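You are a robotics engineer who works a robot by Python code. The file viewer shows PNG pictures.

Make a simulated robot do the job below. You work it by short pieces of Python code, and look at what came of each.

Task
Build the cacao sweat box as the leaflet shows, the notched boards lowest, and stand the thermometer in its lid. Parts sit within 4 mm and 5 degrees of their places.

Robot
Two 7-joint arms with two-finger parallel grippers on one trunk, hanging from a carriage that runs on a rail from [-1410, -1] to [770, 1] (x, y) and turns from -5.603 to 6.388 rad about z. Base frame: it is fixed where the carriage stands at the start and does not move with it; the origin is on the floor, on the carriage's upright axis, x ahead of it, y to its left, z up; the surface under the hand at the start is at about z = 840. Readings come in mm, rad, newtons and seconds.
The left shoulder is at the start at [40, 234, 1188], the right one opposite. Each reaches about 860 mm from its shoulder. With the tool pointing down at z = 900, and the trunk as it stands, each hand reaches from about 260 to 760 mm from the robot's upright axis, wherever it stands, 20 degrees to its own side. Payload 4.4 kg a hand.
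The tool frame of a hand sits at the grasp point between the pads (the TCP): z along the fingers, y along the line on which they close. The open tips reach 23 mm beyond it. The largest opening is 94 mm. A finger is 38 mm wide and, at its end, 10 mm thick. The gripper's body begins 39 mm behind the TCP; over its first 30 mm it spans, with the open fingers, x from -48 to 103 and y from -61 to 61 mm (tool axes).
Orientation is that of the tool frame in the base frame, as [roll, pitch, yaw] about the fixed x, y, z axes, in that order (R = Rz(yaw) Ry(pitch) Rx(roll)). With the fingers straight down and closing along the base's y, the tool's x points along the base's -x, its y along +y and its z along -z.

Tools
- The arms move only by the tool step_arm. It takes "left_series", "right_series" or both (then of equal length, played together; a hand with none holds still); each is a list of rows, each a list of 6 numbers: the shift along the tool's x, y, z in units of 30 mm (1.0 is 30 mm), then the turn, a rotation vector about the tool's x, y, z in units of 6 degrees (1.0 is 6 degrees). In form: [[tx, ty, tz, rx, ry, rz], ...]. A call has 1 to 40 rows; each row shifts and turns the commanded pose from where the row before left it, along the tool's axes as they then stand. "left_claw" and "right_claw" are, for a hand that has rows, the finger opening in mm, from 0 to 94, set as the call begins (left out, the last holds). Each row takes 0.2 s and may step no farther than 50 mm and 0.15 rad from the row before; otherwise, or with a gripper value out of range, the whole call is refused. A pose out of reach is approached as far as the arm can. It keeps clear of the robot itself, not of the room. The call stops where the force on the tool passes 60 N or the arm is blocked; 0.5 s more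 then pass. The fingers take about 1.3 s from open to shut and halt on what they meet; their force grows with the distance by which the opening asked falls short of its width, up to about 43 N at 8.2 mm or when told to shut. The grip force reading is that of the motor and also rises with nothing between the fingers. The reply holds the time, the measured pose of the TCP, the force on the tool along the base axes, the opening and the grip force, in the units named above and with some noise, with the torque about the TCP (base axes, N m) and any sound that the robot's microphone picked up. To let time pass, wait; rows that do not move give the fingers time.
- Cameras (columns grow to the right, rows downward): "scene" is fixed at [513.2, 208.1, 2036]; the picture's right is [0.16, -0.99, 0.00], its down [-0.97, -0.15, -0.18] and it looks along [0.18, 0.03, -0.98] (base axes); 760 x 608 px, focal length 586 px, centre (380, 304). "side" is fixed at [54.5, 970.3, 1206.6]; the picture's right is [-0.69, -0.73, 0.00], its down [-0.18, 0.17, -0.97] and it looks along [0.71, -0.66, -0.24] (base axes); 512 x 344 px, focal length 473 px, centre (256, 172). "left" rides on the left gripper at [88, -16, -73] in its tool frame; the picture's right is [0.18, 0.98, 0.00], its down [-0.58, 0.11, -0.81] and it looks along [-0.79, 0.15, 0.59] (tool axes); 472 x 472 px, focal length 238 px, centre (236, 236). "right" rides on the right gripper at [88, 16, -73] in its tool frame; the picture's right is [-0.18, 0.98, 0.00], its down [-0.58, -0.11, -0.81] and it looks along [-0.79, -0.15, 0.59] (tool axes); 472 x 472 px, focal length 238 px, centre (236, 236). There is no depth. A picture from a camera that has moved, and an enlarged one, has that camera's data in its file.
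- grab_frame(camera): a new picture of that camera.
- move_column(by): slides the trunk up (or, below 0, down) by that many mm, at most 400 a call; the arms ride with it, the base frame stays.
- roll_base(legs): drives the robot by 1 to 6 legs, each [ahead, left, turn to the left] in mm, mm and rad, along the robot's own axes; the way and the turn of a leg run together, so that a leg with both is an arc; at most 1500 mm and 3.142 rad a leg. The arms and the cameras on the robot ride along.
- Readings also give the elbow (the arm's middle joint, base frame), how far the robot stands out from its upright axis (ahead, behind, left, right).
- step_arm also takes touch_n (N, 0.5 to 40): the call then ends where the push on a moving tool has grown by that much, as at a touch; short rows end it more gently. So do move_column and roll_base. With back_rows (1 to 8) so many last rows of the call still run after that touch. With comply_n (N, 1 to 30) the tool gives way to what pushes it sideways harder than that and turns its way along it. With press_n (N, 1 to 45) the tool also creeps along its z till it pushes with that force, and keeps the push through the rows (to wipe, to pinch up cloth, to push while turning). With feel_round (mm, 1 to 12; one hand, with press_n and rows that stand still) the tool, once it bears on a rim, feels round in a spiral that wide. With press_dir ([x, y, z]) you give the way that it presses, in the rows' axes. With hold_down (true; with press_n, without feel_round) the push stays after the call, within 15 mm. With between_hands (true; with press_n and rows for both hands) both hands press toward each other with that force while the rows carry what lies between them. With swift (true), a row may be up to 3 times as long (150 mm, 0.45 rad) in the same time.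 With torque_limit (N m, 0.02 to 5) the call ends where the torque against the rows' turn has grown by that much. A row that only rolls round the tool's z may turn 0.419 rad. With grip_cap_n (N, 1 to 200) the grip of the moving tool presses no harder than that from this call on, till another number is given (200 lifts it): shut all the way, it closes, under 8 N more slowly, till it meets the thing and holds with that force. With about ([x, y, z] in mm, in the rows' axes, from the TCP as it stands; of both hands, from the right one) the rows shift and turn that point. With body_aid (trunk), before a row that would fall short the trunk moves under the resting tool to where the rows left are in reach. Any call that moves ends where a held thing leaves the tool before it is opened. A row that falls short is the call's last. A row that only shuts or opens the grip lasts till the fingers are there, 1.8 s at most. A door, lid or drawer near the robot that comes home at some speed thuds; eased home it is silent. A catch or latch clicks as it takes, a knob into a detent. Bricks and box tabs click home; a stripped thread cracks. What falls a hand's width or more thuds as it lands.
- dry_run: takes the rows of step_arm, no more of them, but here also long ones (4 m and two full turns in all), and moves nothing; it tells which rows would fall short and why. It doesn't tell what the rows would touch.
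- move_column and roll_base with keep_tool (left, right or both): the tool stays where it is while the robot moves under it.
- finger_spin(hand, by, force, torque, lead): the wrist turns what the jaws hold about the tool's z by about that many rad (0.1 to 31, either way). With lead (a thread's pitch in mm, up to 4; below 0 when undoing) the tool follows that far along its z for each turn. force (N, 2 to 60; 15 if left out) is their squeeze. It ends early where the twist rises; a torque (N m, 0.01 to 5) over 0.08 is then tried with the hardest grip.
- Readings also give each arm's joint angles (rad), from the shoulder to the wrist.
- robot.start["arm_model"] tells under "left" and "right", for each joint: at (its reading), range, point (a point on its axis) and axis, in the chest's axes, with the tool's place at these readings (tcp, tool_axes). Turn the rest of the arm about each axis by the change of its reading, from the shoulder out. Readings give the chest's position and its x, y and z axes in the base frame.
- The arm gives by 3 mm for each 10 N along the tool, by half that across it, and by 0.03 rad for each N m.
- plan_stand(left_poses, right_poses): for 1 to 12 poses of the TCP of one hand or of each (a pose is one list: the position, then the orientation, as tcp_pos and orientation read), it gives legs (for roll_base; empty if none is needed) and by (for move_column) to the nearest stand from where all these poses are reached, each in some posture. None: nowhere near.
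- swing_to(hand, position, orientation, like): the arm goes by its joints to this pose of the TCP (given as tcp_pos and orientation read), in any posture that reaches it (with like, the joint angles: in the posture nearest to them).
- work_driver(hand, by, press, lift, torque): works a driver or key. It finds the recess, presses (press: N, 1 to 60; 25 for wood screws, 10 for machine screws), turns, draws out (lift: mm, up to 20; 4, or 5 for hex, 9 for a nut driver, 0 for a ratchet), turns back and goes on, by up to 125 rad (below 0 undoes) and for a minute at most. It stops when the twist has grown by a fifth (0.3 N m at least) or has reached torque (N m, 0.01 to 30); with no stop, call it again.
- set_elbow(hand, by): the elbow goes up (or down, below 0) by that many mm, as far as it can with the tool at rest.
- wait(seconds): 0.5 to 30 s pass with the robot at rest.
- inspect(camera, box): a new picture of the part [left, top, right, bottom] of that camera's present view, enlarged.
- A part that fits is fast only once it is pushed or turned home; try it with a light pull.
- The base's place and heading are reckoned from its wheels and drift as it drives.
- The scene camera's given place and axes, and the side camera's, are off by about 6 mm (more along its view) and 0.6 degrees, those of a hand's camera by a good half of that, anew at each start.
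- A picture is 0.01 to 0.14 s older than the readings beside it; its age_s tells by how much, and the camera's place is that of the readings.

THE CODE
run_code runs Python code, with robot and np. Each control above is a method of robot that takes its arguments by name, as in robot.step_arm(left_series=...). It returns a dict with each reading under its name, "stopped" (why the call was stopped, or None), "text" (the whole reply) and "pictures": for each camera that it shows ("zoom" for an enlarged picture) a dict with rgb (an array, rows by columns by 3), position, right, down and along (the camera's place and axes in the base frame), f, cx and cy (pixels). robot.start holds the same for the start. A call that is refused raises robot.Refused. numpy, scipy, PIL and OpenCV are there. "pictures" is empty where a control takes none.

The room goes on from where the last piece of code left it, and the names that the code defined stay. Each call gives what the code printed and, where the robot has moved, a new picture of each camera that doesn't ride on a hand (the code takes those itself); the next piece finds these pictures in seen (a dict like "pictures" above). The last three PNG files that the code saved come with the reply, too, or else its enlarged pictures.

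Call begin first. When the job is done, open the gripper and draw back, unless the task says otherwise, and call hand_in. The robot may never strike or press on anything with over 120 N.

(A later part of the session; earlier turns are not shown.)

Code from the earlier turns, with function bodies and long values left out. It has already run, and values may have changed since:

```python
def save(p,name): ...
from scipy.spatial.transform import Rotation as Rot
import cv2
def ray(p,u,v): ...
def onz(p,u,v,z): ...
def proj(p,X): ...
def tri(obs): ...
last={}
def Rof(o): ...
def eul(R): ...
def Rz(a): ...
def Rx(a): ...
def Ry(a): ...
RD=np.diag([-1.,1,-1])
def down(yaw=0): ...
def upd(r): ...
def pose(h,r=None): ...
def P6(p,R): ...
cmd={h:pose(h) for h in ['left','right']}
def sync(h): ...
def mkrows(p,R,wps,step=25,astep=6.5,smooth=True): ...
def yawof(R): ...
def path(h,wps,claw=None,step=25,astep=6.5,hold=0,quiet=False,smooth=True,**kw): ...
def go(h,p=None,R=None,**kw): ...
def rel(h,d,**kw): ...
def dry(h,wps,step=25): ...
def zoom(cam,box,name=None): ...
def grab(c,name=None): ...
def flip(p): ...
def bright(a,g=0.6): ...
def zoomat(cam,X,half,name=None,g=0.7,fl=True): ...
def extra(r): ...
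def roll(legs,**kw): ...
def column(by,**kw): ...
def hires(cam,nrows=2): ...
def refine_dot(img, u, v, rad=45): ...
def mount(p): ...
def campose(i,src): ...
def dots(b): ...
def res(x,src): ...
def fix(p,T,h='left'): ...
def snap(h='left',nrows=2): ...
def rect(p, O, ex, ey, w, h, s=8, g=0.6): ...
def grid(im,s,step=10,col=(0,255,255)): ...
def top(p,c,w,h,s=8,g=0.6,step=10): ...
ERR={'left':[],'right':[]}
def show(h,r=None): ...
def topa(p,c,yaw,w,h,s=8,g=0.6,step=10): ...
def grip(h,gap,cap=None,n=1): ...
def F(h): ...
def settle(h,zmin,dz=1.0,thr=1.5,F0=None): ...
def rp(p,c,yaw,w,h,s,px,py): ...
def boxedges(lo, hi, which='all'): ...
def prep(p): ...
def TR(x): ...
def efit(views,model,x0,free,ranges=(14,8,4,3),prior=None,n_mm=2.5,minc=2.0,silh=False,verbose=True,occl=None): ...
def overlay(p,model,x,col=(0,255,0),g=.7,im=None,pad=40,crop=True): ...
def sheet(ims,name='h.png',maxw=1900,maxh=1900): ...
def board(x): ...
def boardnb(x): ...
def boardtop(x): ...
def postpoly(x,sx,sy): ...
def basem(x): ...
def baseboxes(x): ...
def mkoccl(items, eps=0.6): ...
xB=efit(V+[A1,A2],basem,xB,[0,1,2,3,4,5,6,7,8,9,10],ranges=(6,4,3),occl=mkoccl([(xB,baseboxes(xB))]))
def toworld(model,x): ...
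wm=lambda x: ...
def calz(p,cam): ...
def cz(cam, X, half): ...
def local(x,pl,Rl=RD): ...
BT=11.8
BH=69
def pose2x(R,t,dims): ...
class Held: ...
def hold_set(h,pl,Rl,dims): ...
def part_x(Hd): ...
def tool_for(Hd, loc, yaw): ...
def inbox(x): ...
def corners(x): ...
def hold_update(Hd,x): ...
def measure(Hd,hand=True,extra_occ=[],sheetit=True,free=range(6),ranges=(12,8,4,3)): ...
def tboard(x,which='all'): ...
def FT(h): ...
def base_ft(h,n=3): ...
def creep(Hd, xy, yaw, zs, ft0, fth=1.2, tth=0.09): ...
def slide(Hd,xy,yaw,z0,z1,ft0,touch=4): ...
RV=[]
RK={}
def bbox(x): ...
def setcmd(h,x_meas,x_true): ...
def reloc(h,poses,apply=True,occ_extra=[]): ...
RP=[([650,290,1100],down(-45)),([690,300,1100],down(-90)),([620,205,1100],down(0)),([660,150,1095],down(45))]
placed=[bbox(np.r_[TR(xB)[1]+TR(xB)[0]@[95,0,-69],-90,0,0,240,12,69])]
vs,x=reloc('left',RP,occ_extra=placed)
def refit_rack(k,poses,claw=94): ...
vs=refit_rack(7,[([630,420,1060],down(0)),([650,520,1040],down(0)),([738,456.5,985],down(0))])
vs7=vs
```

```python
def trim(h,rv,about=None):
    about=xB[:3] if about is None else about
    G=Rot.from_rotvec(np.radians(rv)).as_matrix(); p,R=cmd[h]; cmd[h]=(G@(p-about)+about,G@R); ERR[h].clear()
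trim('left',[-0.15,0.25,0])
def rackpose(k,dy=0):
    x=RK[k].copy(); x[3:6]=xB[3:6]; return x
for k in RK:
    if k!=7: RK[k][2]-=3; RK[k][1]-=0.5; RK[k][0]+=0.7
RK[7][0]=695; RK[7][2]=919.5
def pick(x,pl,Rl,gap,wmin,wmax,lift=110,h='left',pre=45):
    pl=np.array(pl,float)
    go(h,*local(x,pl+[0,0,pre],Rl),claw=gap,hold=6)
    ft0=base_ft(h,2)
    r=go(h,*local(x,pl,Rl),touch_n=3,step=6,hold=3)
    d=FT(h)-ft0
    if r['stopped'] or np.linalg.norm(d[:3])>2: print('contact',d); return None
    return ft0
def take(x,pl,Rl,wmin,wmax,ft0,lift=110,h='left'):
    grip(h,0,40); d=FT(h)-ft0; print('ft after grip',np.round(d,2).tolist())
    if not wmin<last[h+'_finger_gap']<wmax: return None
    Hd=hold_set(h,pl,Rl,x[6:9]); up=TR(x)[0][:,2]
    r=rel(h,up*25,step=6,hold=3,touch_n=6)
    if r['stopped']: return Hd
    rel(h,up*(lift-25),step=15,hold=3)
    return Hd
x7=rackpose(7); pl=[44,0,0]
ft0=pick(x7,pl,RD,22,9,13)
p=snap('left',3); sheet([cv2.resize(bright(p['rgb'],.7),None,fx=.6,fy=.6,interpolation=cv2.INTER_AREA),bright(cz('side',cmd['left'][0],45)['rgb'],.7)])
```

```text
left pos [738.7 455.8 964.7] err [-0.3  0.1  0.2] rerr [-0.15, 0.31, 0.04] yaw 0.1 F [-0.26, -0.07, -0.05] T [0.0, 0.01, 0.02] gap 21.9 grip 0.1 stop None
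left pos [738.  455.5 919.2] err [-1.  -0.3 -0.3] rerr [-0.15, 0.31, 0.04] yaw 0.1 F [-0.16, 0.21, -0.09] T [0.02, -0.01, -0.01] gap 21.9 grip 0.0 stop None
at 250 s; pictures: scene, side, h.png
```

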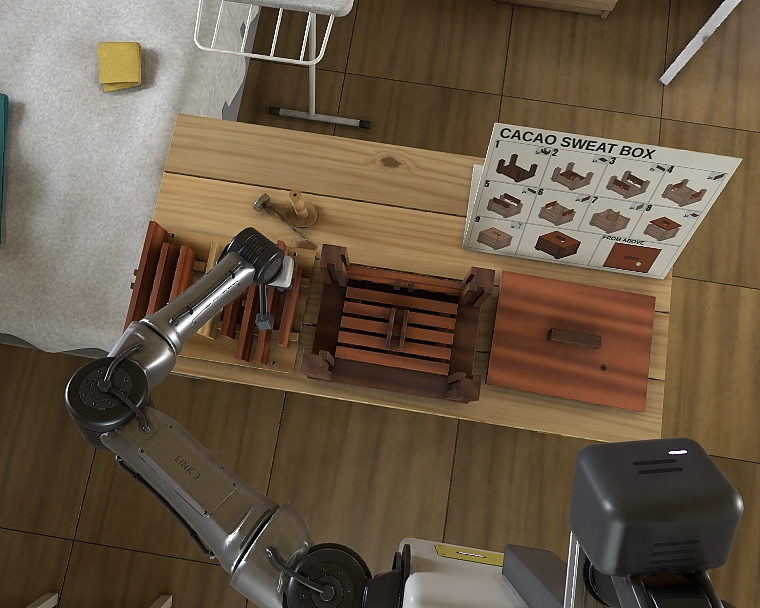

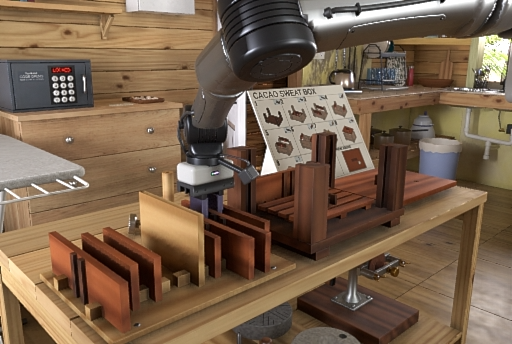

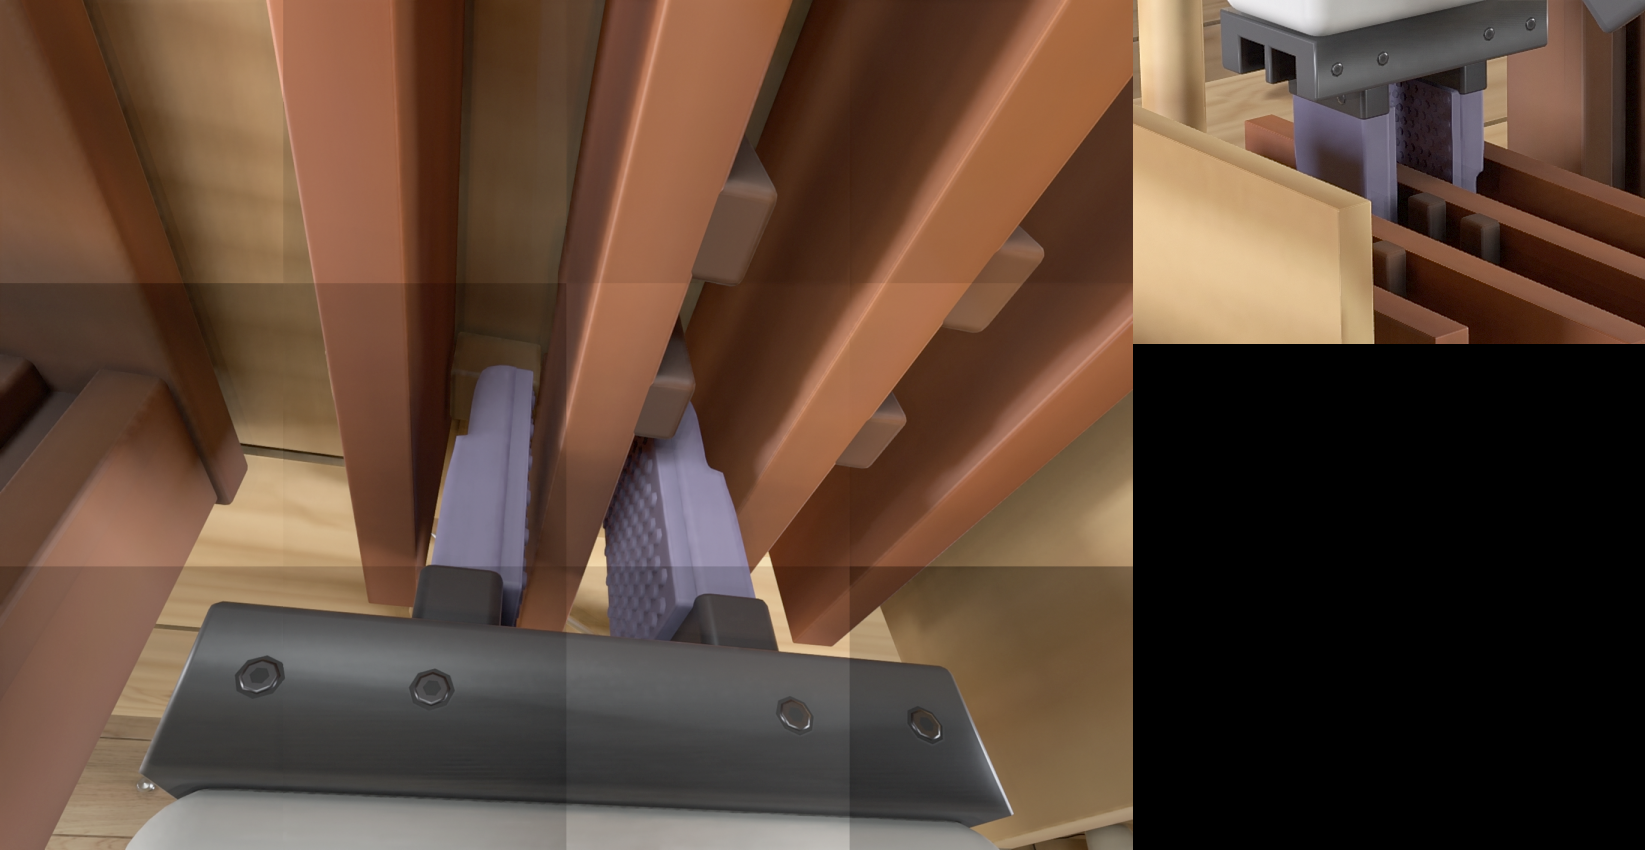

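```python
def mkboard(notches=(),rib=0):
    def m(x):
        L,T,H=x[6:9]; E=[]
        for A,Bq,ns in boxedges([-L/2,-T/2,-H],[L/2,T/2,0]):
            if A[2]==-H and Bq[2]==-H and A[0]!=Bq[0] and (notches or rib):
                cuts=sorted([(-b,-a) for a,b in notches]+list(notches)+([(-24,24)] if rib and np.sign(A[1])==rib else [])); s=-L/2
                for a,b in cuts+[(L/2,L/2)]:
                    if a-s>4: E.append((np.array([s,A[1],-H]),np.array([a,A[1],-H]),ns))
                    s=b
            else: E.append((A,Bq,ns))
        if rib:
            for a,b in[(-19.3,-7.6),(7.6,19.3)]:
                ys=sorted([rib*T/2,rib*(T/2+6.8)])
                for A,Bq,ns in boxedges([a,ys[0],-H],[b,ys[1],0],'nobottom'):
                    if not(abs(A[1])==T/2 and abs(Bq[1])==T/2): E.append((A,Bq,ns))
        return E
    return m
LN=((28.5,51),(63,86))
def woodmask(p,light=False):
    prep(p)
    if p.get('wm'): return p
    a=cv2.GaussianBlur(np.asarray(p['rgb']).astype(np.float32),(0,0),1)
    w=(a[...,0]>a[...,2]*1.3)&(a[...,0]>a[...,1]*(1.05 if light else 1.22))
    w=cv2.dilate(w.astype(np.uint8),np.ones((7,7)))>0
    p['mask']=p['mask']|~w; p['wm']=True; return p
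def measure(Hd,model=None,hand=True,sheetit=True,light=False,half=(45,63)):
    model=model or Hd.model
    x=part_x(Hd); R,t=TR(x); L=x[6]
    ends=[t+R@[s*(L/2-35),0,-x[8]/2] for s in(-1,1)]
    hv=snap(Hd.h)
    vs=[woodmask(cz('side',e,half[0]),light) for e in ends]+[woodmask(cz('scene',e,half[1]),light) for e in ends]
    occ=mkoccl([(xB,baseboxes(xB)),bbox(x)]+placed)
    xh=efit([hv],model,x,[0,1,2,3,5],ranges=(16,10,6,4,3),prior=[(0,x[0],1),(1,x[1],1),(2,x[2],1),(3,x[3],.3),(5,x[5],.3)],occl=mkoccl([bbox(x)]),verbose=False)
    x2=efit(vs,model,x,range(6),ranges=(10,7,4,3),prior=[(0,x[0],1),(1,x[1],1),(2,x[2],2),(3,x[3],.1),(4,x[4],1),(5,x[5],.1)],occl=occ)
    print('expected',np.round(inbox(x)[:6],2).tolist(),'\nhand cam',np.round(inbox(xh)[:6],2).tolist(),'\nfixed   ',np.round(inbox(x2)[:6],2).tolist(),'\nbottom ends (fixed)',np.round(corners(x2),2).tolist(),'(hand)',np.round(corners(xh),2).tolist())
    if sheetit: sheet([overlay(p,model,x2,crop=False) for p in vs]+[overlay(hv,model,xh)])
    Hd.vs=vs; Hd.hv=hv
    return xh,x2
H2=take(x7,pl,RD,9,13,ft0,lift=120)
if H2 is not None and not last['stopped']:
    H2.model=mkboard(LN,+1)
    hov=tool_for(H2,[-95,0,BH+10],-90)
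    wps=[([739,456,1115],down(0)),([660,300,1115],down(-50)),(hov[0]+[0,0,20],hov[1]),hov]
    d=dry('left',wps+[tool_for(H2,[-95,0,-69],-90)])
    if 'every row' in d['text']:
        path('left',wps,step=22,hold=2)
        xh,xm=measure(H2)
```

```text
left pos [738.  455.5 919.3] err [-1.  -0.3 -0.2] rerr [-0.15, 0.31, 0.04] yaw 0.1 F [0.15, 0.03, 0.28] T [0.0, 0.01, 0.0] gap 11.6 grip 43.6 stop None
ft after grip [0.02, -0.12, 0.31, -0.01, 0.02, -0.02]
left pos [738.6 454.3 945.2] err [-0.4 -1.5  0.7] rerr [-0.15, 0.2, 0.04] yaw 0.1 F [0.15, -0.31, -1.33] T [0.0, -0.02, -0.01] gap 11.6 grip 42.5 stop None
left pos [ 737.4  455.  1038.7] err [-1.7 -0.5 -0.8] rerr [-0.15, 0.2, 0.04] yaw 0.1 F [0.11, -0.19, -1.22] T [0.01, -0.05, 0.02] gap 11.6 grip 43.2 stop None
19 rows: every row is in reach
left pos [ 585.8  156.4 1093.2] err [ 0.4 -0.1 -0.3] rerr [-0.3, 0.29, 0.07] yaw -89.8 F [0.65, -0.02, -1.44] T [-0.05, -0.01, -0.02] gap 11.6 grip 42.4 stop None
fit [585.81, 200.81, 1092.75, -89.82, -0.15, -0.31, 240.0, 11.8, 69.0] n 485 med px 0.52 [(191, 0.44), (162, 0.61), (70, 0.42), (62, 0.55)]
expected [-95.0, 0.0, 79.0, -90.0, 0.0, 0.0] 
hand cam [-94.43, -0.64, 77.83, -89.98, -0.0, -0.39] 
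fixed    [-94.47, 0.25, 78.16, -89.92, -0.33, -0.28] 
bottom ends (fixed) [[-94.97, 119.86, 8.47], [-94.65, -120.14, 9.84]] (hand) [[-94.94, 119.36, 8.83], [-94.86, -120.64, 8.83]]
at 263 s; pictures: scene, side, h.png
```

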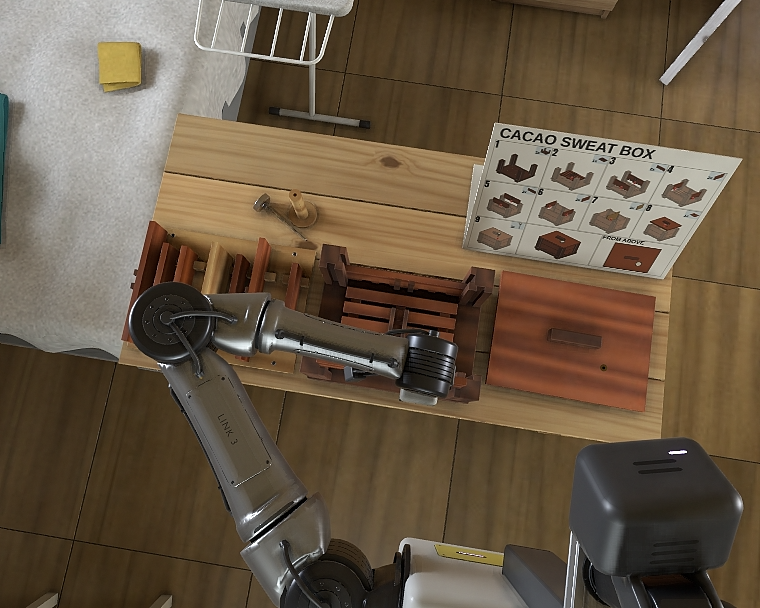

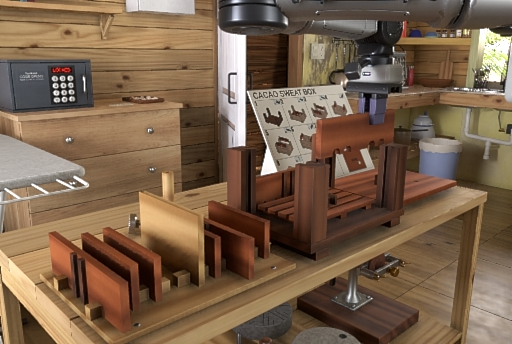

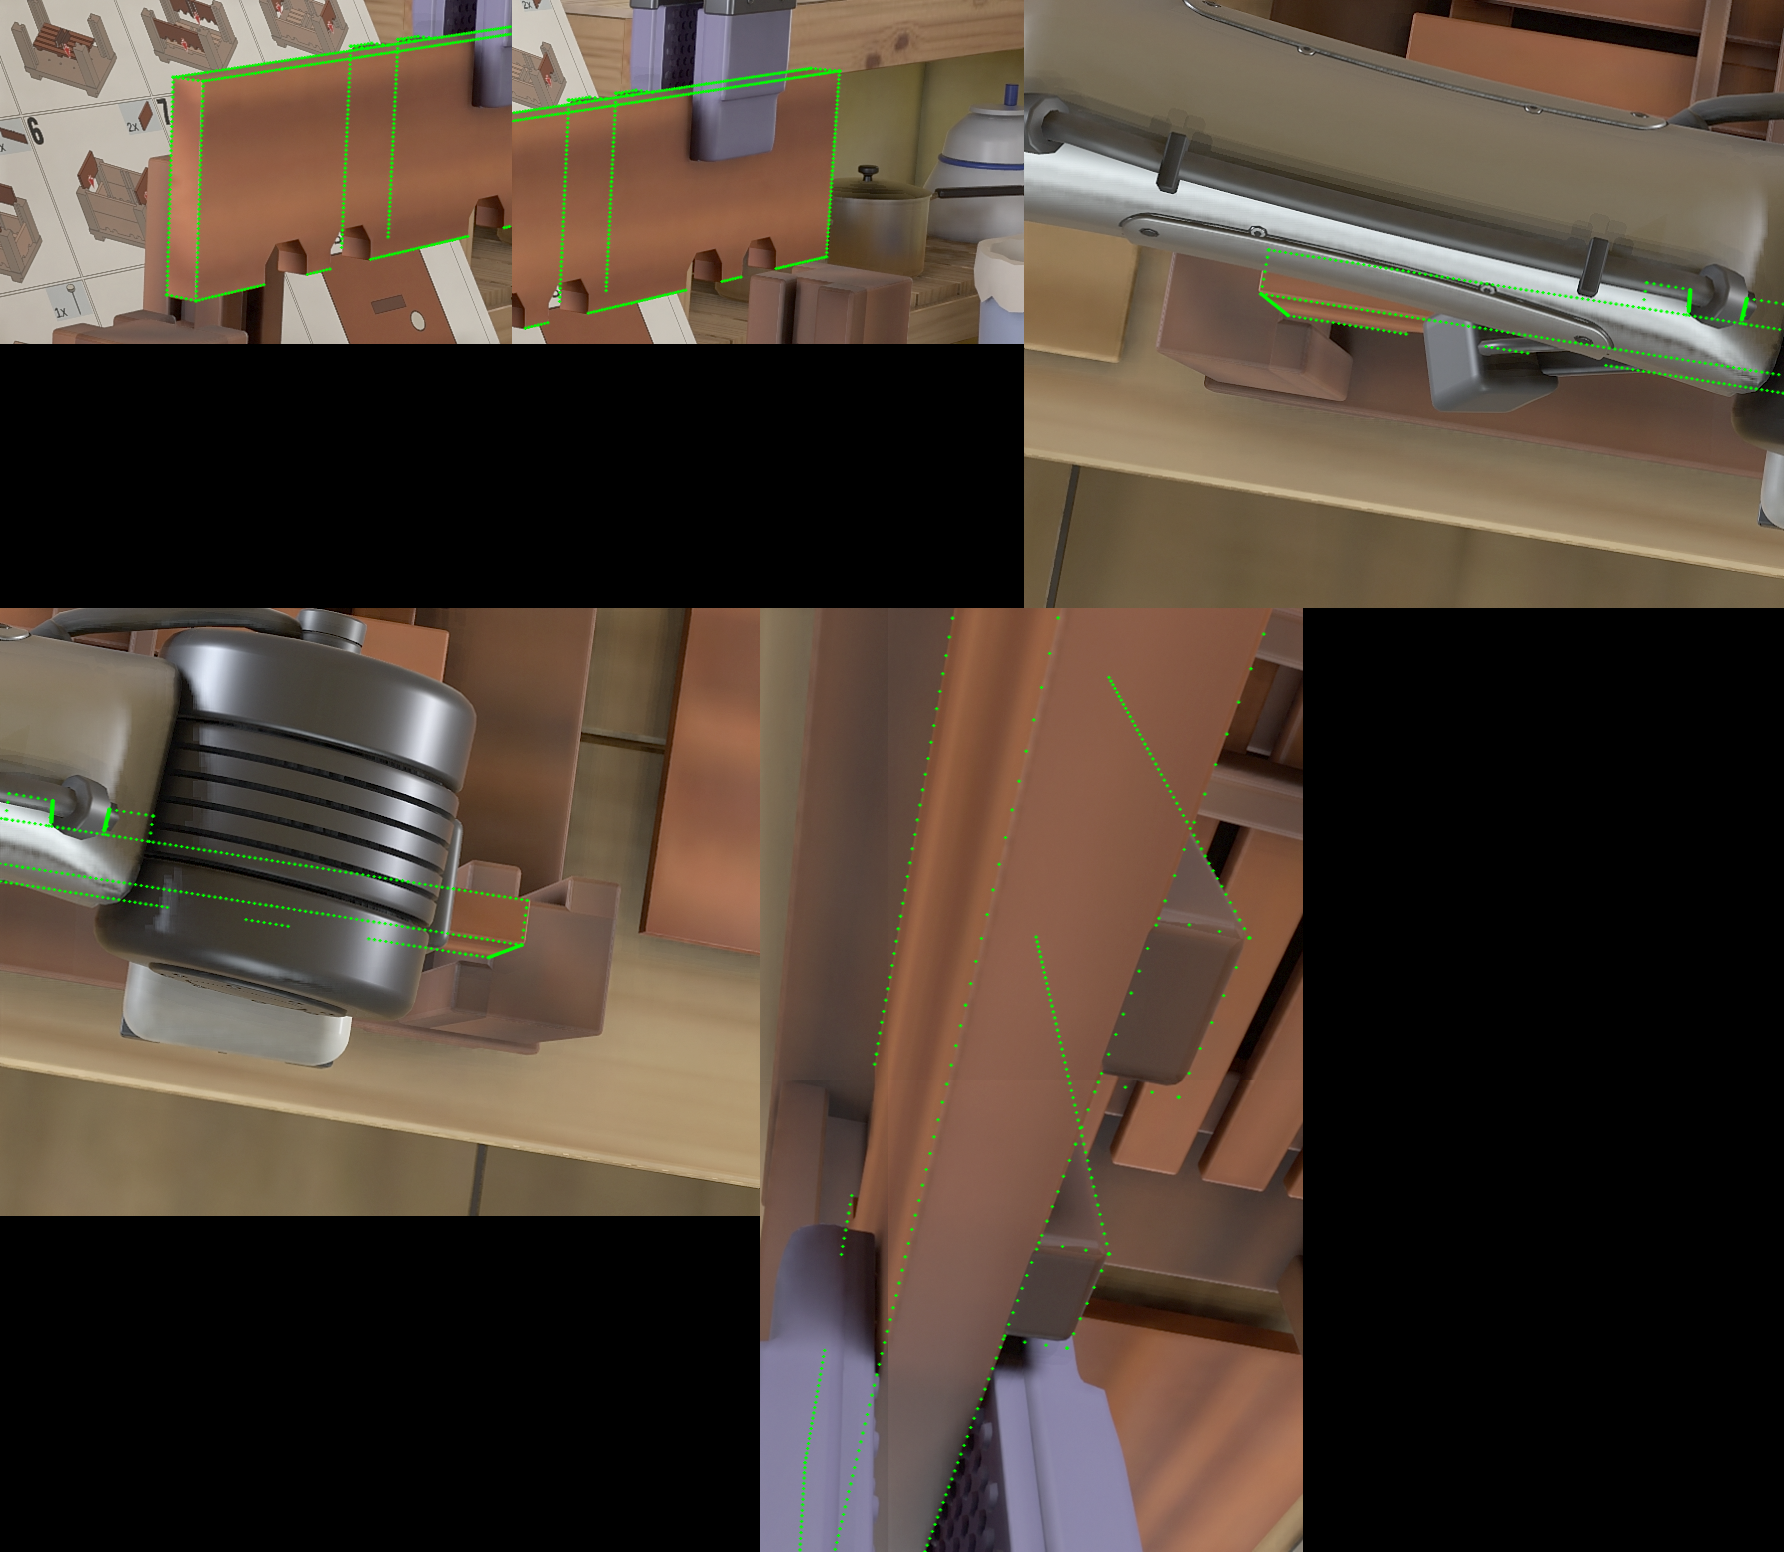

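```python
def insert(Hd,xy,yaw,zend,first=(2,1,0,-1,-2,-3,-5,-8),ft0=None):
    go(Hd.h,*tool_for(Hd,[xy[0],xy[1],Hd.dims[2]+4],yaw),hold=2)
    ft0=base_ft(Hd.h); Hd.ft0=ft0
    zc=creep(Hd,xy,yaw,first,ft0)
    if zc is not None: print('CONTACT at',zc); return False
    if not slide(Hd,xy,yaw,first[-1],zend+4,ft0): print('BLOCKED'); return False
    zc=creep(Hd,xy,yaw,np.arange(zend+2,zend-5,-1.),ft0,fth=1.3,tth=0.35); print('seated at',zc)
    return zc is not None
hold_update(H2,xm)
ok=insert(H2,[-95,0],-90,-138)
a=cz('side',[640,200,950],110); sheet([bright(a['rgb'],.7)])
```

```text
left pos [ 583.5  156.  1088.9] err [-1.3 -0.3  0.9] rerr [-0.16, 0.21, 0.26] yaw -89.7 F [-0.01, -0.19, -1.4] T [-0.1, 0.01, -0.03] gap 11.6 grip 42.9 stop None
  zb 2.0 [-0.2, -0.0, -0.3] [0.02, -0.01, 0.01]
  zb 1.0 [0.3, 0.0, 0.1] [0.02, 0.01, -0.02]
  zb 0.0 [-0.3, -0.2, -0.0] [-0.01, -0.0, 0.05]
  zb -1.0 [0.4, -0.1, 0.1] [0.04, 0.01, -0.02]
  zb -2.0 [0.1, 0.1, -0.1] [-0.01, -0.0, 0.0]
  zb -3.0 [-0.1, 0.1, -0.1] [0.01, -0.0, 0.02]
  zb -5.0 [0.0, 0.0, -0.1] [0.0, -0.01, 0.0]
  zb -8.0 [0.2, -0.2, 0.1] [0.02, -0.0, 0.03]
  zb -38.0 [-0.1, -0.4, -0.2] [-0.03, 0.01, 0.0]
  zb -68.0 [-0.4, -0.1, -0.3] [0.04, 0.01, -0.02]
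  zb -98.0 [0.1, 0.2, -0.4] [0.03, -0.01, 0.03]
  zb -128.0 [0.0, -0.1, -0.2] [0.02, 0.01, 0.0]
  zb -134.0 [0.4, -0.2, 0.0] [-0.01, 0.02, -0.02]
  zb -136.0 [-0.3, 0.0, -0.1] [-0.01, -0.02, 0.0]
  zb -137.0 [0.5, 0.2, 0.2] [0.0, -0.0, 0.0]
  zb -138.0 [-0.1, -0.4, -0.5] [0.0, 0.03, 0.02]
  zb -139.0 [-0.0, 0.2, -0.1] [0.02, -0.0, -0.01]
  zb -140.0 [-0.3, -0.2, 2.4] [-0.12, -0.0, -0.01]
seated at -140.0
at 290 s; pictures: scene, side, h.png
```

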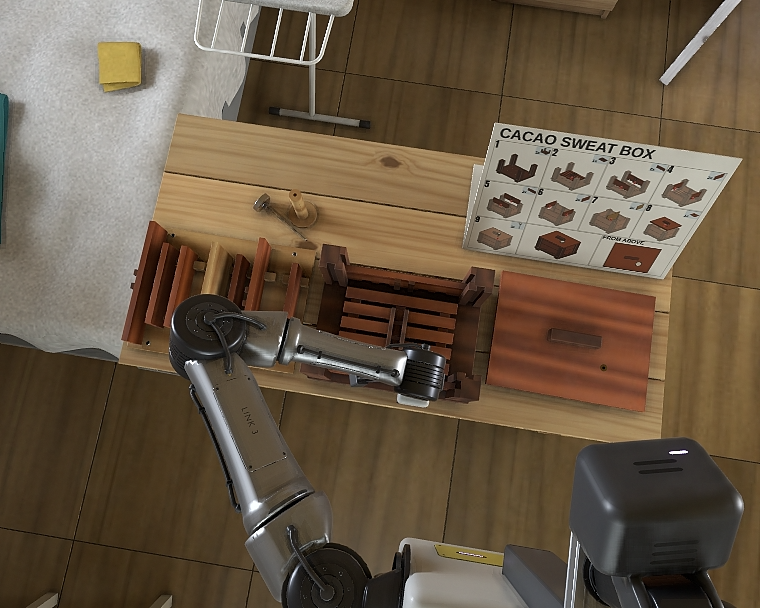

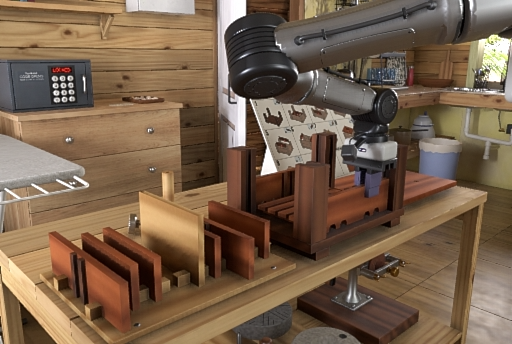

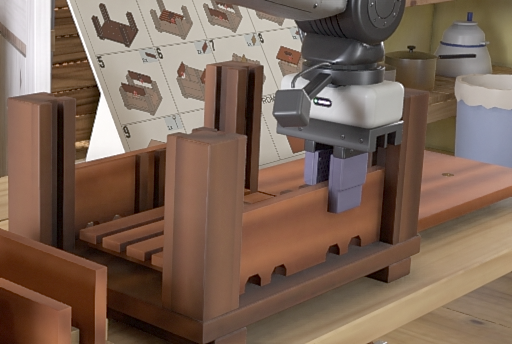

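```python
def release(h='left',gap=30,up=150):
    grip(h,gap)
    rel(h,[0,0,40],step=8,touch_n=4)
    rel(h,[0,0,up-40],step=20)
release()
def boxloc(loc,yaw,dims):
    RB,tB=TR(xB); return pose2x(RB@Rz(yaw),tB+RB@np.array(loc,float),dims)
placed=[bbox(boxloc([95,0,-70],-90,[240,12,69])),bbox(boxloc([-95,0,-70],-90,[240,12,69]))]
sc=calz(dict(robot.start['pictures']['side']),'side')['position']
P_=np.array([600,450,1090.]); dv_=P_-sc; yw=np.degrees(np.arctan2(dv_[1],dv_[0]))+90; print(yw)
path('left',[([620,300,1110],down(-30)),(P_,down(yw))],claw=20,hold=3)
a=cz('side',P_+[0,0,70],110); R=cmd['left'][1]
b=cz('side',P_+[0,0,0],43)
prof=grid(rect(a,P_+[0,0,60],R[:,0],[0,0,1],260,200,4),4)
prof2=grid(rect(b,P_,R[:,0],[0,0,1],80,80,8),8)
go('left',P_,down(yw-90),hold=3); R=cmd['left'][1]
a=cz('side',P_+[0,0,50],80)
prof3=grid(rect(a,P_+[0,0,40],R[:,1],[0,0,1],160,140,6),6)
sheet([prof,prof2,prof3])
```

```text
left pos [586.1 157.4 944.3] err [1.4 0.6 0.3] rerr [-0.16, 0.21, 0.26] yaw -89.7 F [0.14, 0.01, -0.09] T [0.02, -0.02, 0.01] gap 30.3 grip 0.1 stop None
left pos [584.2 156.2 984.5] err [-0.5 -0.6  0.5] rerr [-0.16, 0.21, 0.26] yaw -89.7 F [0.3, 0.4, 0.1] T [0.02, 0.0, 0.04] gap 30.3 grip 0.1 stop None
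left pos [ 585.3  157.1 1093.9] err [ 0.6  0.3 -0.1] rerr [-0.16, 0.21, 0.26] yaw -89.7 F [0.5, -0.5, 0.6] T [-0.01, 0.02, -0.01] gap 30.3 grip 0.1 stop None
46.561387179090964
left pos [ 599.6  450.9 1089.5] err [-0.4  0.9 -0.5] rerr [0.18, 0.35, 0.11] yaw 46.7 F [-0.15, 0.14, -0.15] T [-0.02, -0.04, 0.02] gap 20.6 grip 0.1 stop None
left pos [ 600.  451. 1090.] err [0. 1. 0.] rerr [0.01, 0.31, -0.25] yaw -43.7 F [-0.32, -0.25, 0.17] T [-0.02, -0.01, 0.03] gap 20.6 grip 0.1 stop None
at 307 s; pictures: scene, side, h.png
```

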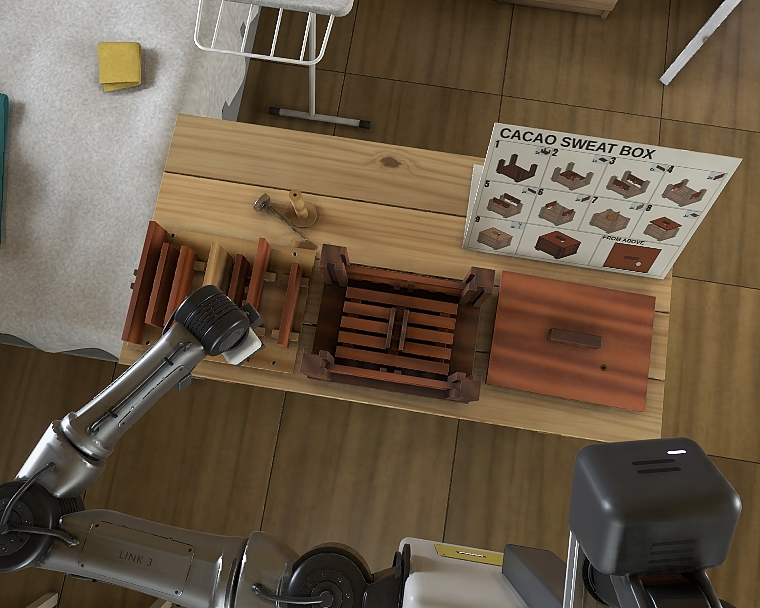

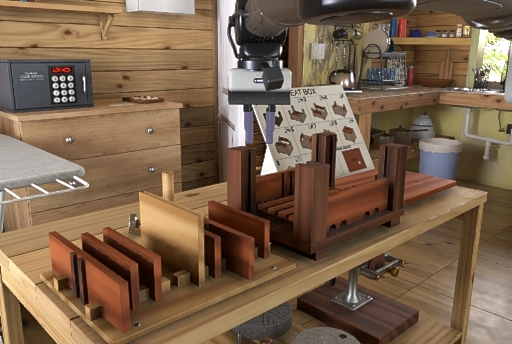

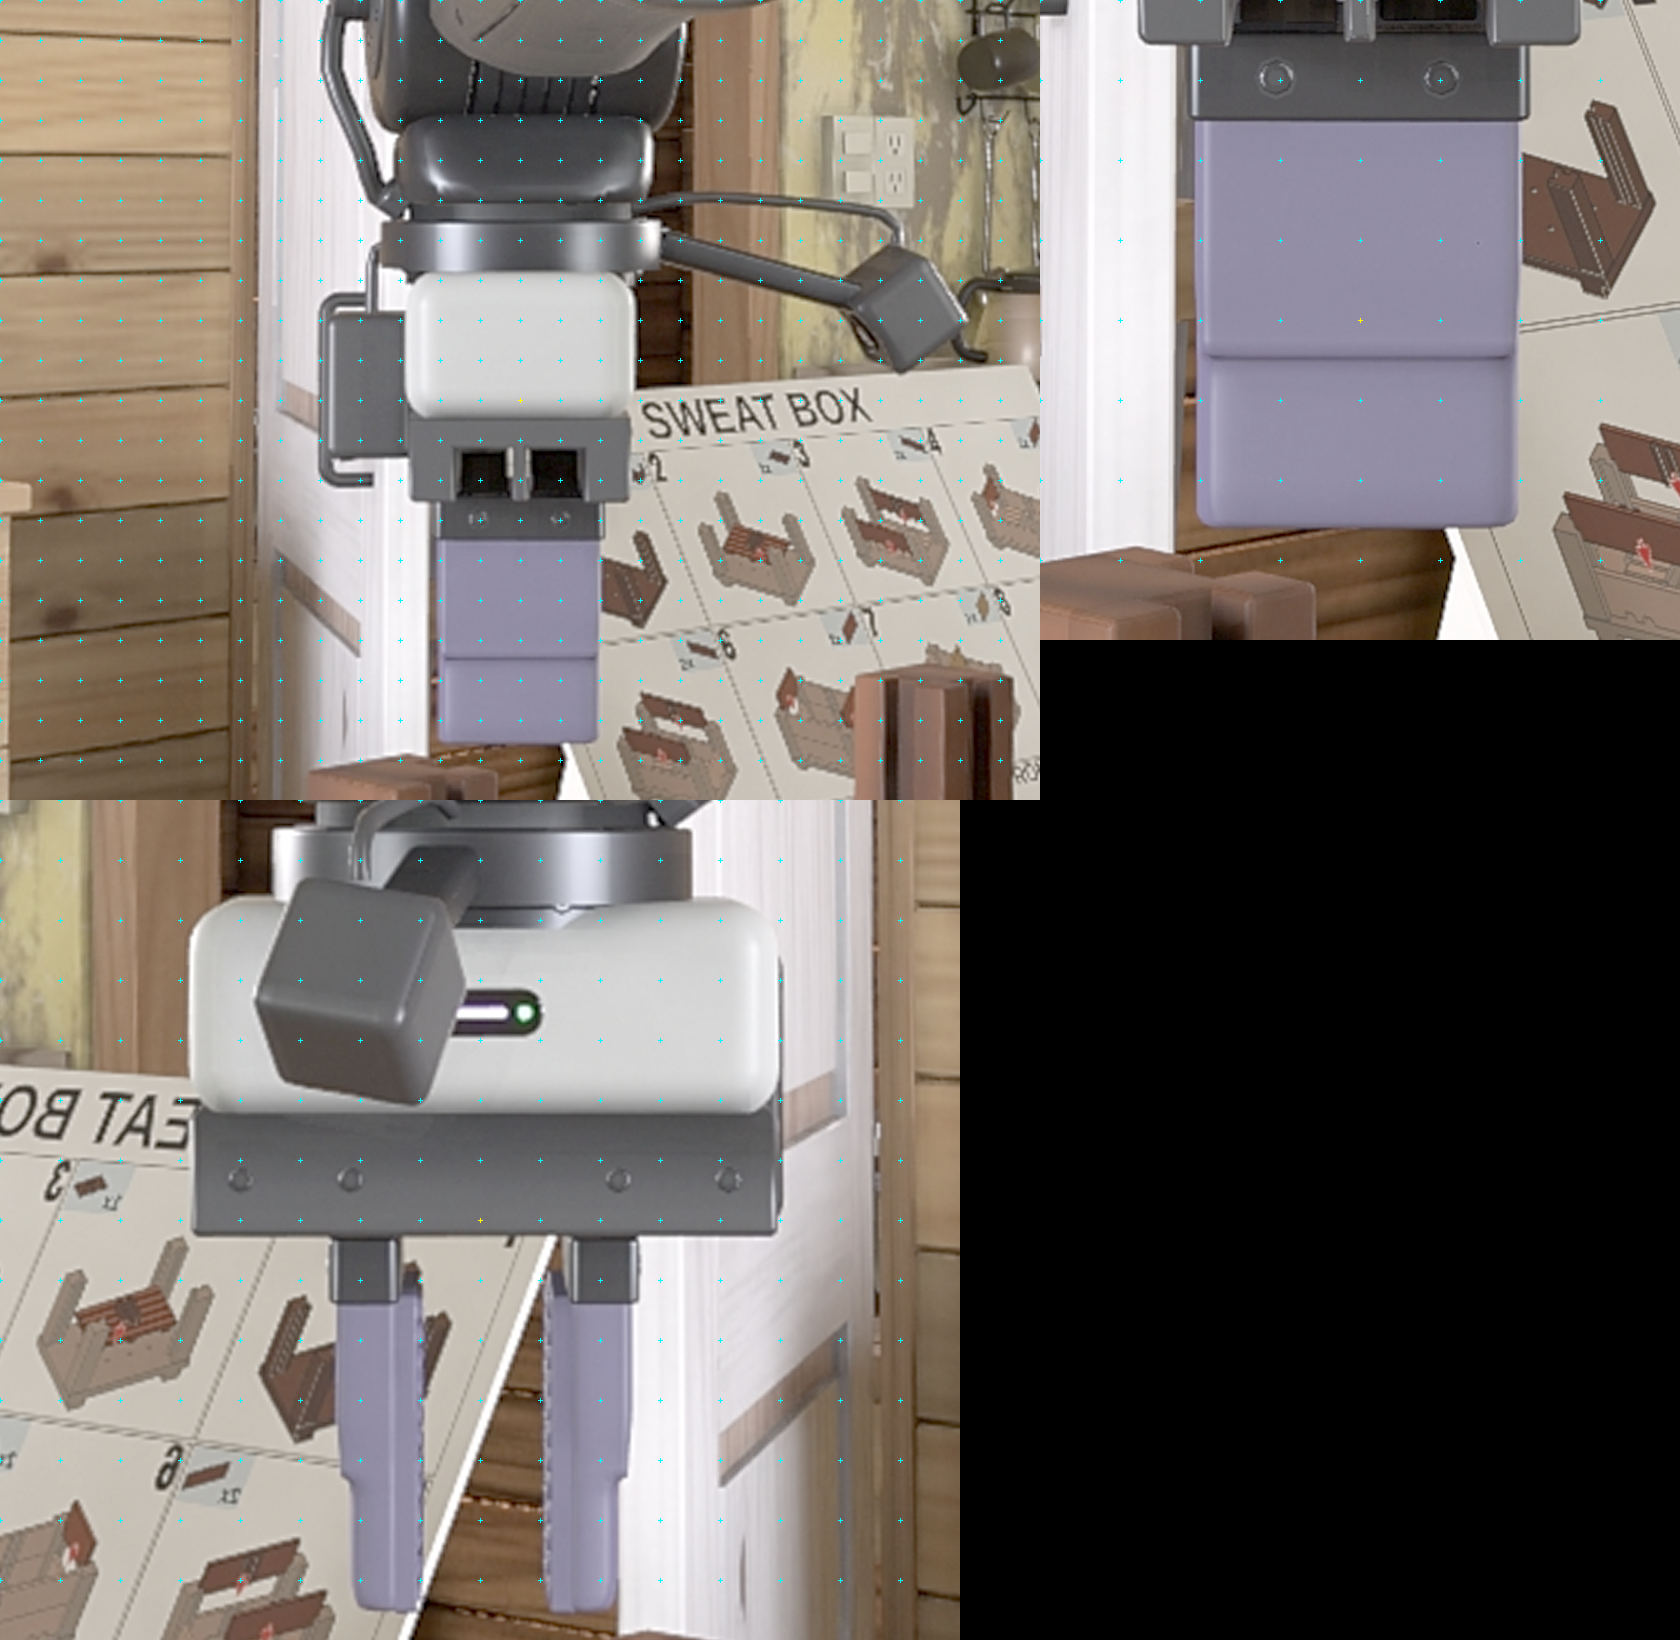

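```python
del RK[7]
ims=[];vv={}
for k,yy in [(8,400),(5,511),(3,617),(2,659)]:
    go('left',[700,yy+17,1060],down(0)@Ry(12),claw=94,hold=2); p=snap(); vv[k]=p
    R,t=TR(RK[k]); ims.append(grid(rect(p,t+R@[0,-5.9,-40],[1,0,0],[0,0,1],190,90,4.5,g=.5),4.5))
sheet(ims)
```

```text
left pos [ 700.   416.2 1059.6] err [ 0.  -0.8 -0.4] rerr [-0.37, 0.38, -0.13] yaw -0.1 F [-0.11, 0.1, -0.37] T [-0.02, -0.04, 0.01] gap 93.8 grip 0.0 stop None
left pos [ 701.6  528.7 1059.8] err [ 1.6  0.7 -0.2] rerr [-0.42, 0.32, -0.17] yaw -0.2 F [-0.15, 0.21, -0.16] T [0.02, -0.03, -0.01] gap 93.8 grip 0.0 stop None
left pos [ 702.8  634.9 1060.1] err [2.8 0.9 0.1] rerr [-0.54, 0.26, -0.26] yaw -0.3 F [0.11, 0.13, -0.06] T [-0.02, 0.0, 0.0] gap 93.8 grip 0.0 stop None
left pos [ 700.8  675.9 1060.4] err [ 0.8 -0.1  0.4] rerr [-0.37, 0.38, -0.18] yaw -0.2 F [0.0, 0.45, 0.73] T [-0.04, 0.01, 0.04] gap 93.8 grip 0.1 stop None
at 316 s; pictures: scene, side, h.png
```

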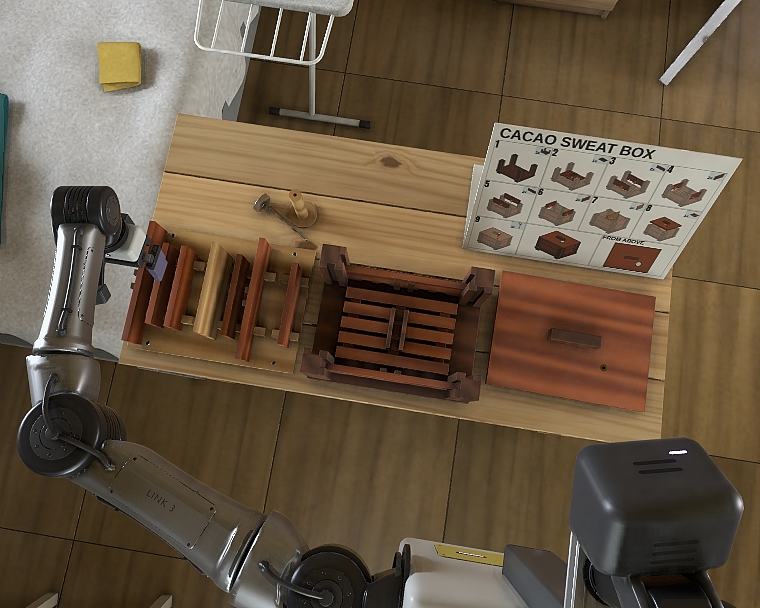

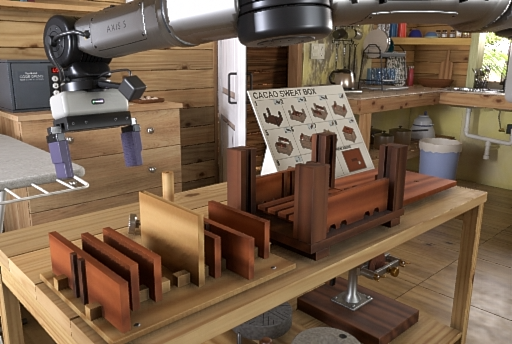

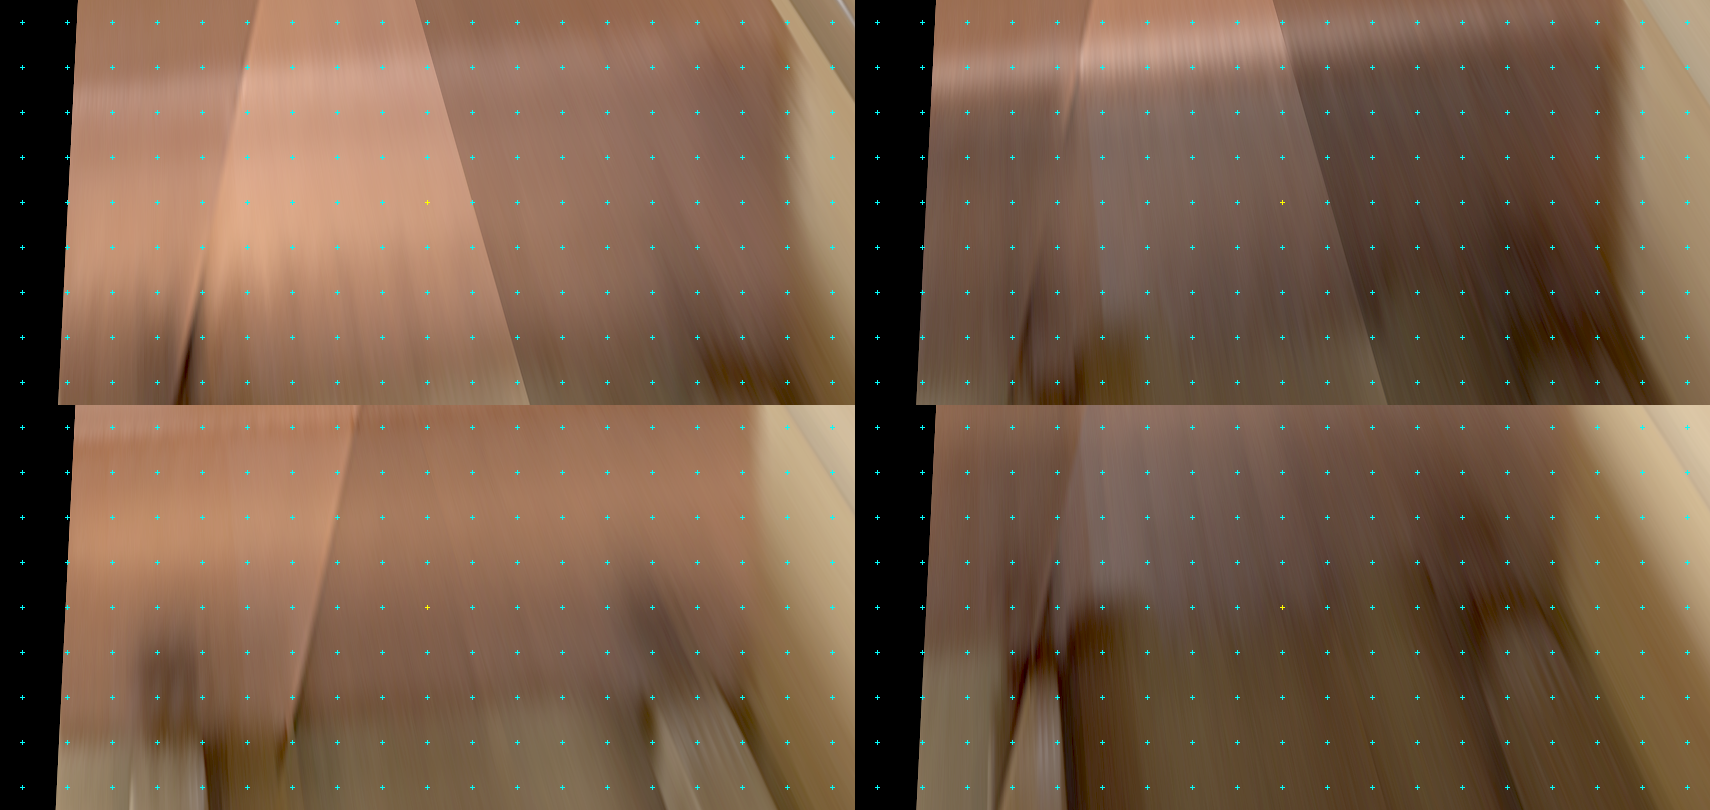

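```python
def refit_rack(k,views,free=[0,1,2,3]):
    occ=mkoccl([bbox(RK[j]) for j in RK if j!=k])
    x0=RK[k].copy(); x0[3:6]=xB[3:6]
    x=efit(views,boardtop,x0,free,ranges=(14,8,4,3),occl=occ,prior=[(2,x0[2],1),(0,x0[0],2)])
    print(k,'delta',np.round(x[:4]-x0[:4],2).tolist()); RK[k]=x; return x
for k in (8,5,3,2,1,6): refit_rack(k,list(vv.values()))
x5=rackpose(5)
go('left',[x5[0],x5[1],1060],down(0),claw=22)
go('left',*local(x5,[0,0,75]),hold=2)
p=snap(); x_=efit([p],boardtop,x5,[1,3],ranges=(14,8,4,3)); print(x_-x5)
sheet([overlay(p,board,x5)]+[overlay(vv[k],board,RK[k]) for k in (5,2)])
```

```text
fit [694.88, 418.94, 919.5, 0.21, 0.03, 0.18, 160.2, 11.8, 69.0] n 221 med px 0.41 [(127, 0.81), (82, 0.11), (12, 1.67), None]
8 delta [-0.34, -0.5, -0.51, 0.1]
fit [695.35, 529.59, 918.17, 0.16, 0.03, 0.18, 160.2, 11.8, 69.0] n 337 med px 0.88 [(112, 0.73), (115, 1.29), (77, 0.36), (33, 2.67)]
5 delta [0.61, 0.13, -2.14, 0.05]
fit [694.55, 641.12, 919.04, 0.54, 0.03, 0.18, 160.2, 11.8, 69.0] n 349 med px 0.60 [(96, 0.42), (50, 2.62), (98, 0.5), (105, 1.66)]
3 delta [-0.5, 0.7, -1.81, 0.44]
fit [695.4, 678.4, 917.47, 0.41, 0.03, 0.18, 160.2, 11.8, 69.0] n 387 med px 0.79 [(33, 2.01), (94, 0.52), (132, 0.79), (128, 0.97)]
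2 delta [0.65, 1.21, -3.23, 0.3]
fit [695.84, 715.33, 917.36, 0.42, 0.03, 0.18, 240.0, 11.8, 69.0] n 459 med px 0.56 [(1, 0.08), (114, 0.74), (175, 0.52), (169, 0.46)]
1 delta [1.08, 1.25, -3.13, 0.31]
fit [695.65, 492.93, 918.52, 0.23, 0.03, 0.18, 240.0, 11.8, 69.0] n 469 med px 0.87 [(172, 0.66), (98, 1.82), (107, 0.28), (92, 2.25)]
6 delta [0.33, 0.48, -0.98, 0.12]
left pos [ 695.9  528.8 1060.1] err [ 0.6 -0.8  0.1] rerr [0.15, 0.29, -0.09] yaw -0.1 F [-0.6, 0.3, 0.4] T [0.0, -0.01, -0.02] gap 22.7 grip 0.1 stop None
left pos [695.7 529.3 993. ] err [ 0.3 -0.  -0.2] rerr [-0.2, 0.31, -0.26] yaw -0.1 F [-0.34, 0.34, -0.2] T [0.02, 0.0, -0.04] gap 22.7 grip 0.1 stop None
fit [695.35, 528.84, 918.17, 0.26, 0.03, 0.18, 160.2, 11.8, 69.0] n 96 med px 0.79 [(96, 0.79)]
[ 0.  -0.7  0.   0.2  0.   0.   0.   0.   0. ]
at 320 s; pictures: scene, side, h.png
```

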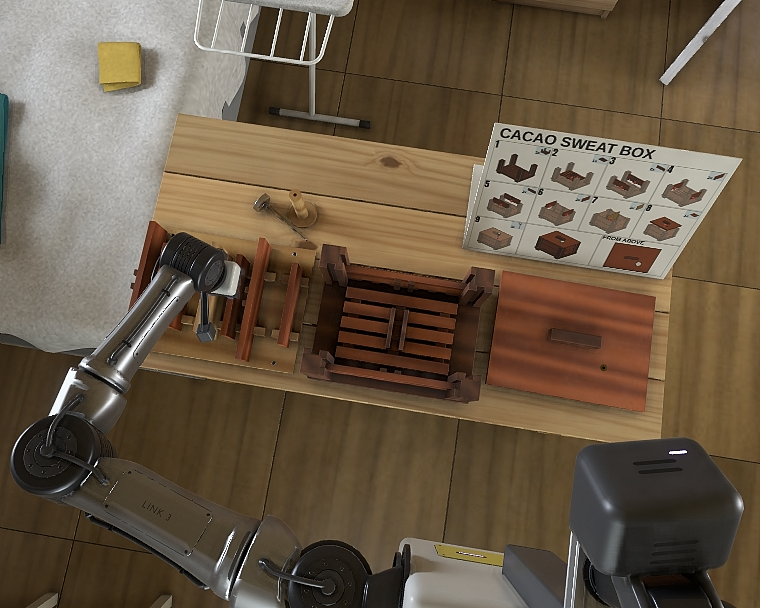

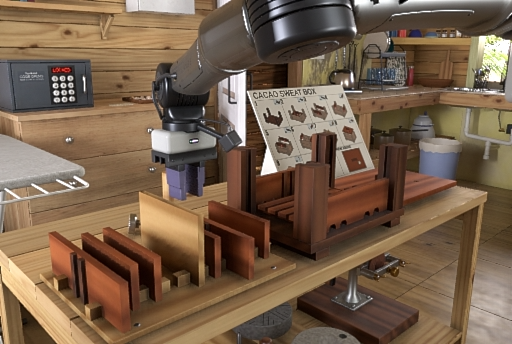

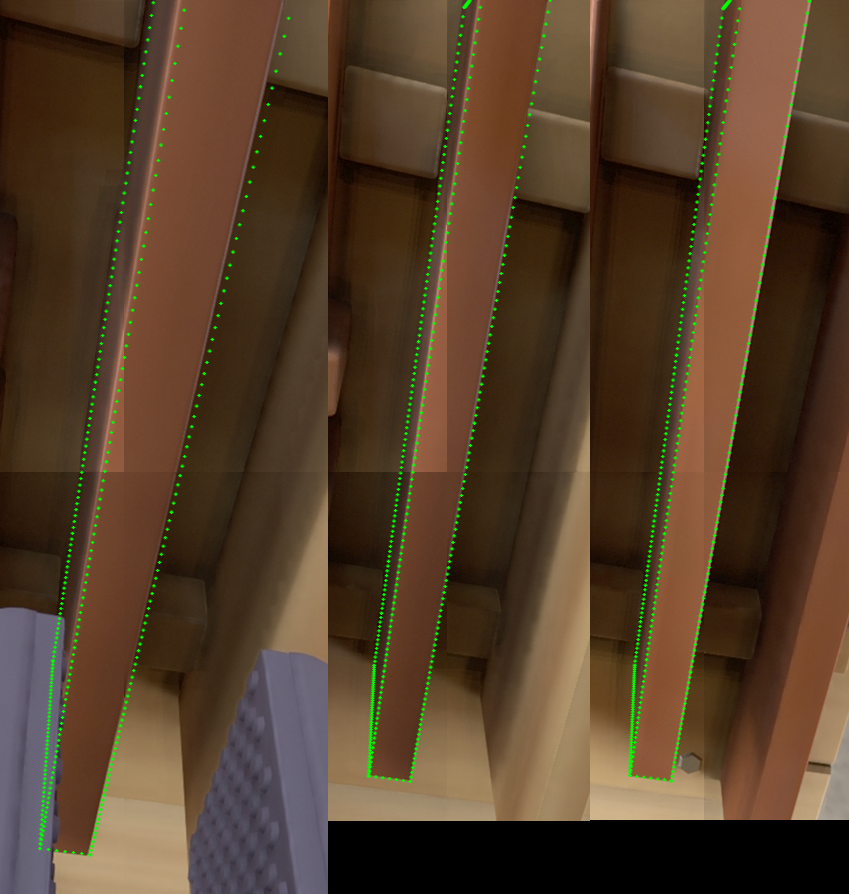

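```python
x5[1]=529.0; x5[2]=919; x5[3]=0.2
pl=[0,0,13]
ft0=pick(x5,pl,RD,22,9,13,pre=35)
a=cz('side',cmd['left'][0]+[0,0,20],43); p=snap('left',3)
sheet([cv2.resize(bright(a['rgb'],.7),None,fx=1.5,fy=1.5),cv2.resize(bright(p['rgb'],.7),None,fx=.55,fy=.55,interpolation=cv2.INTER_AREA)])
```

```text
left pos [696.5 527.8 967.7] err [ 1.1 -1.   0.7] rerr [-0.2, 0.31, -0.35] yaw -0.1 F [-0.34, -0.01, -0.12] T [0.02, -0.01, 0.0] gap 22.7 grip 0.1 stop None
left pos [696.6 529.4 931.5] err [ 1.2  0.4 -0.5] rerr [-0.2, 0.31, -0.35] yaw -0.1 F [0.11, -0.33, 0.0] T [0.04, 0.01, -0.01] gap 22.7 grip 0.0 stop None
at 326 s; pictures: scene, side, h.png
```

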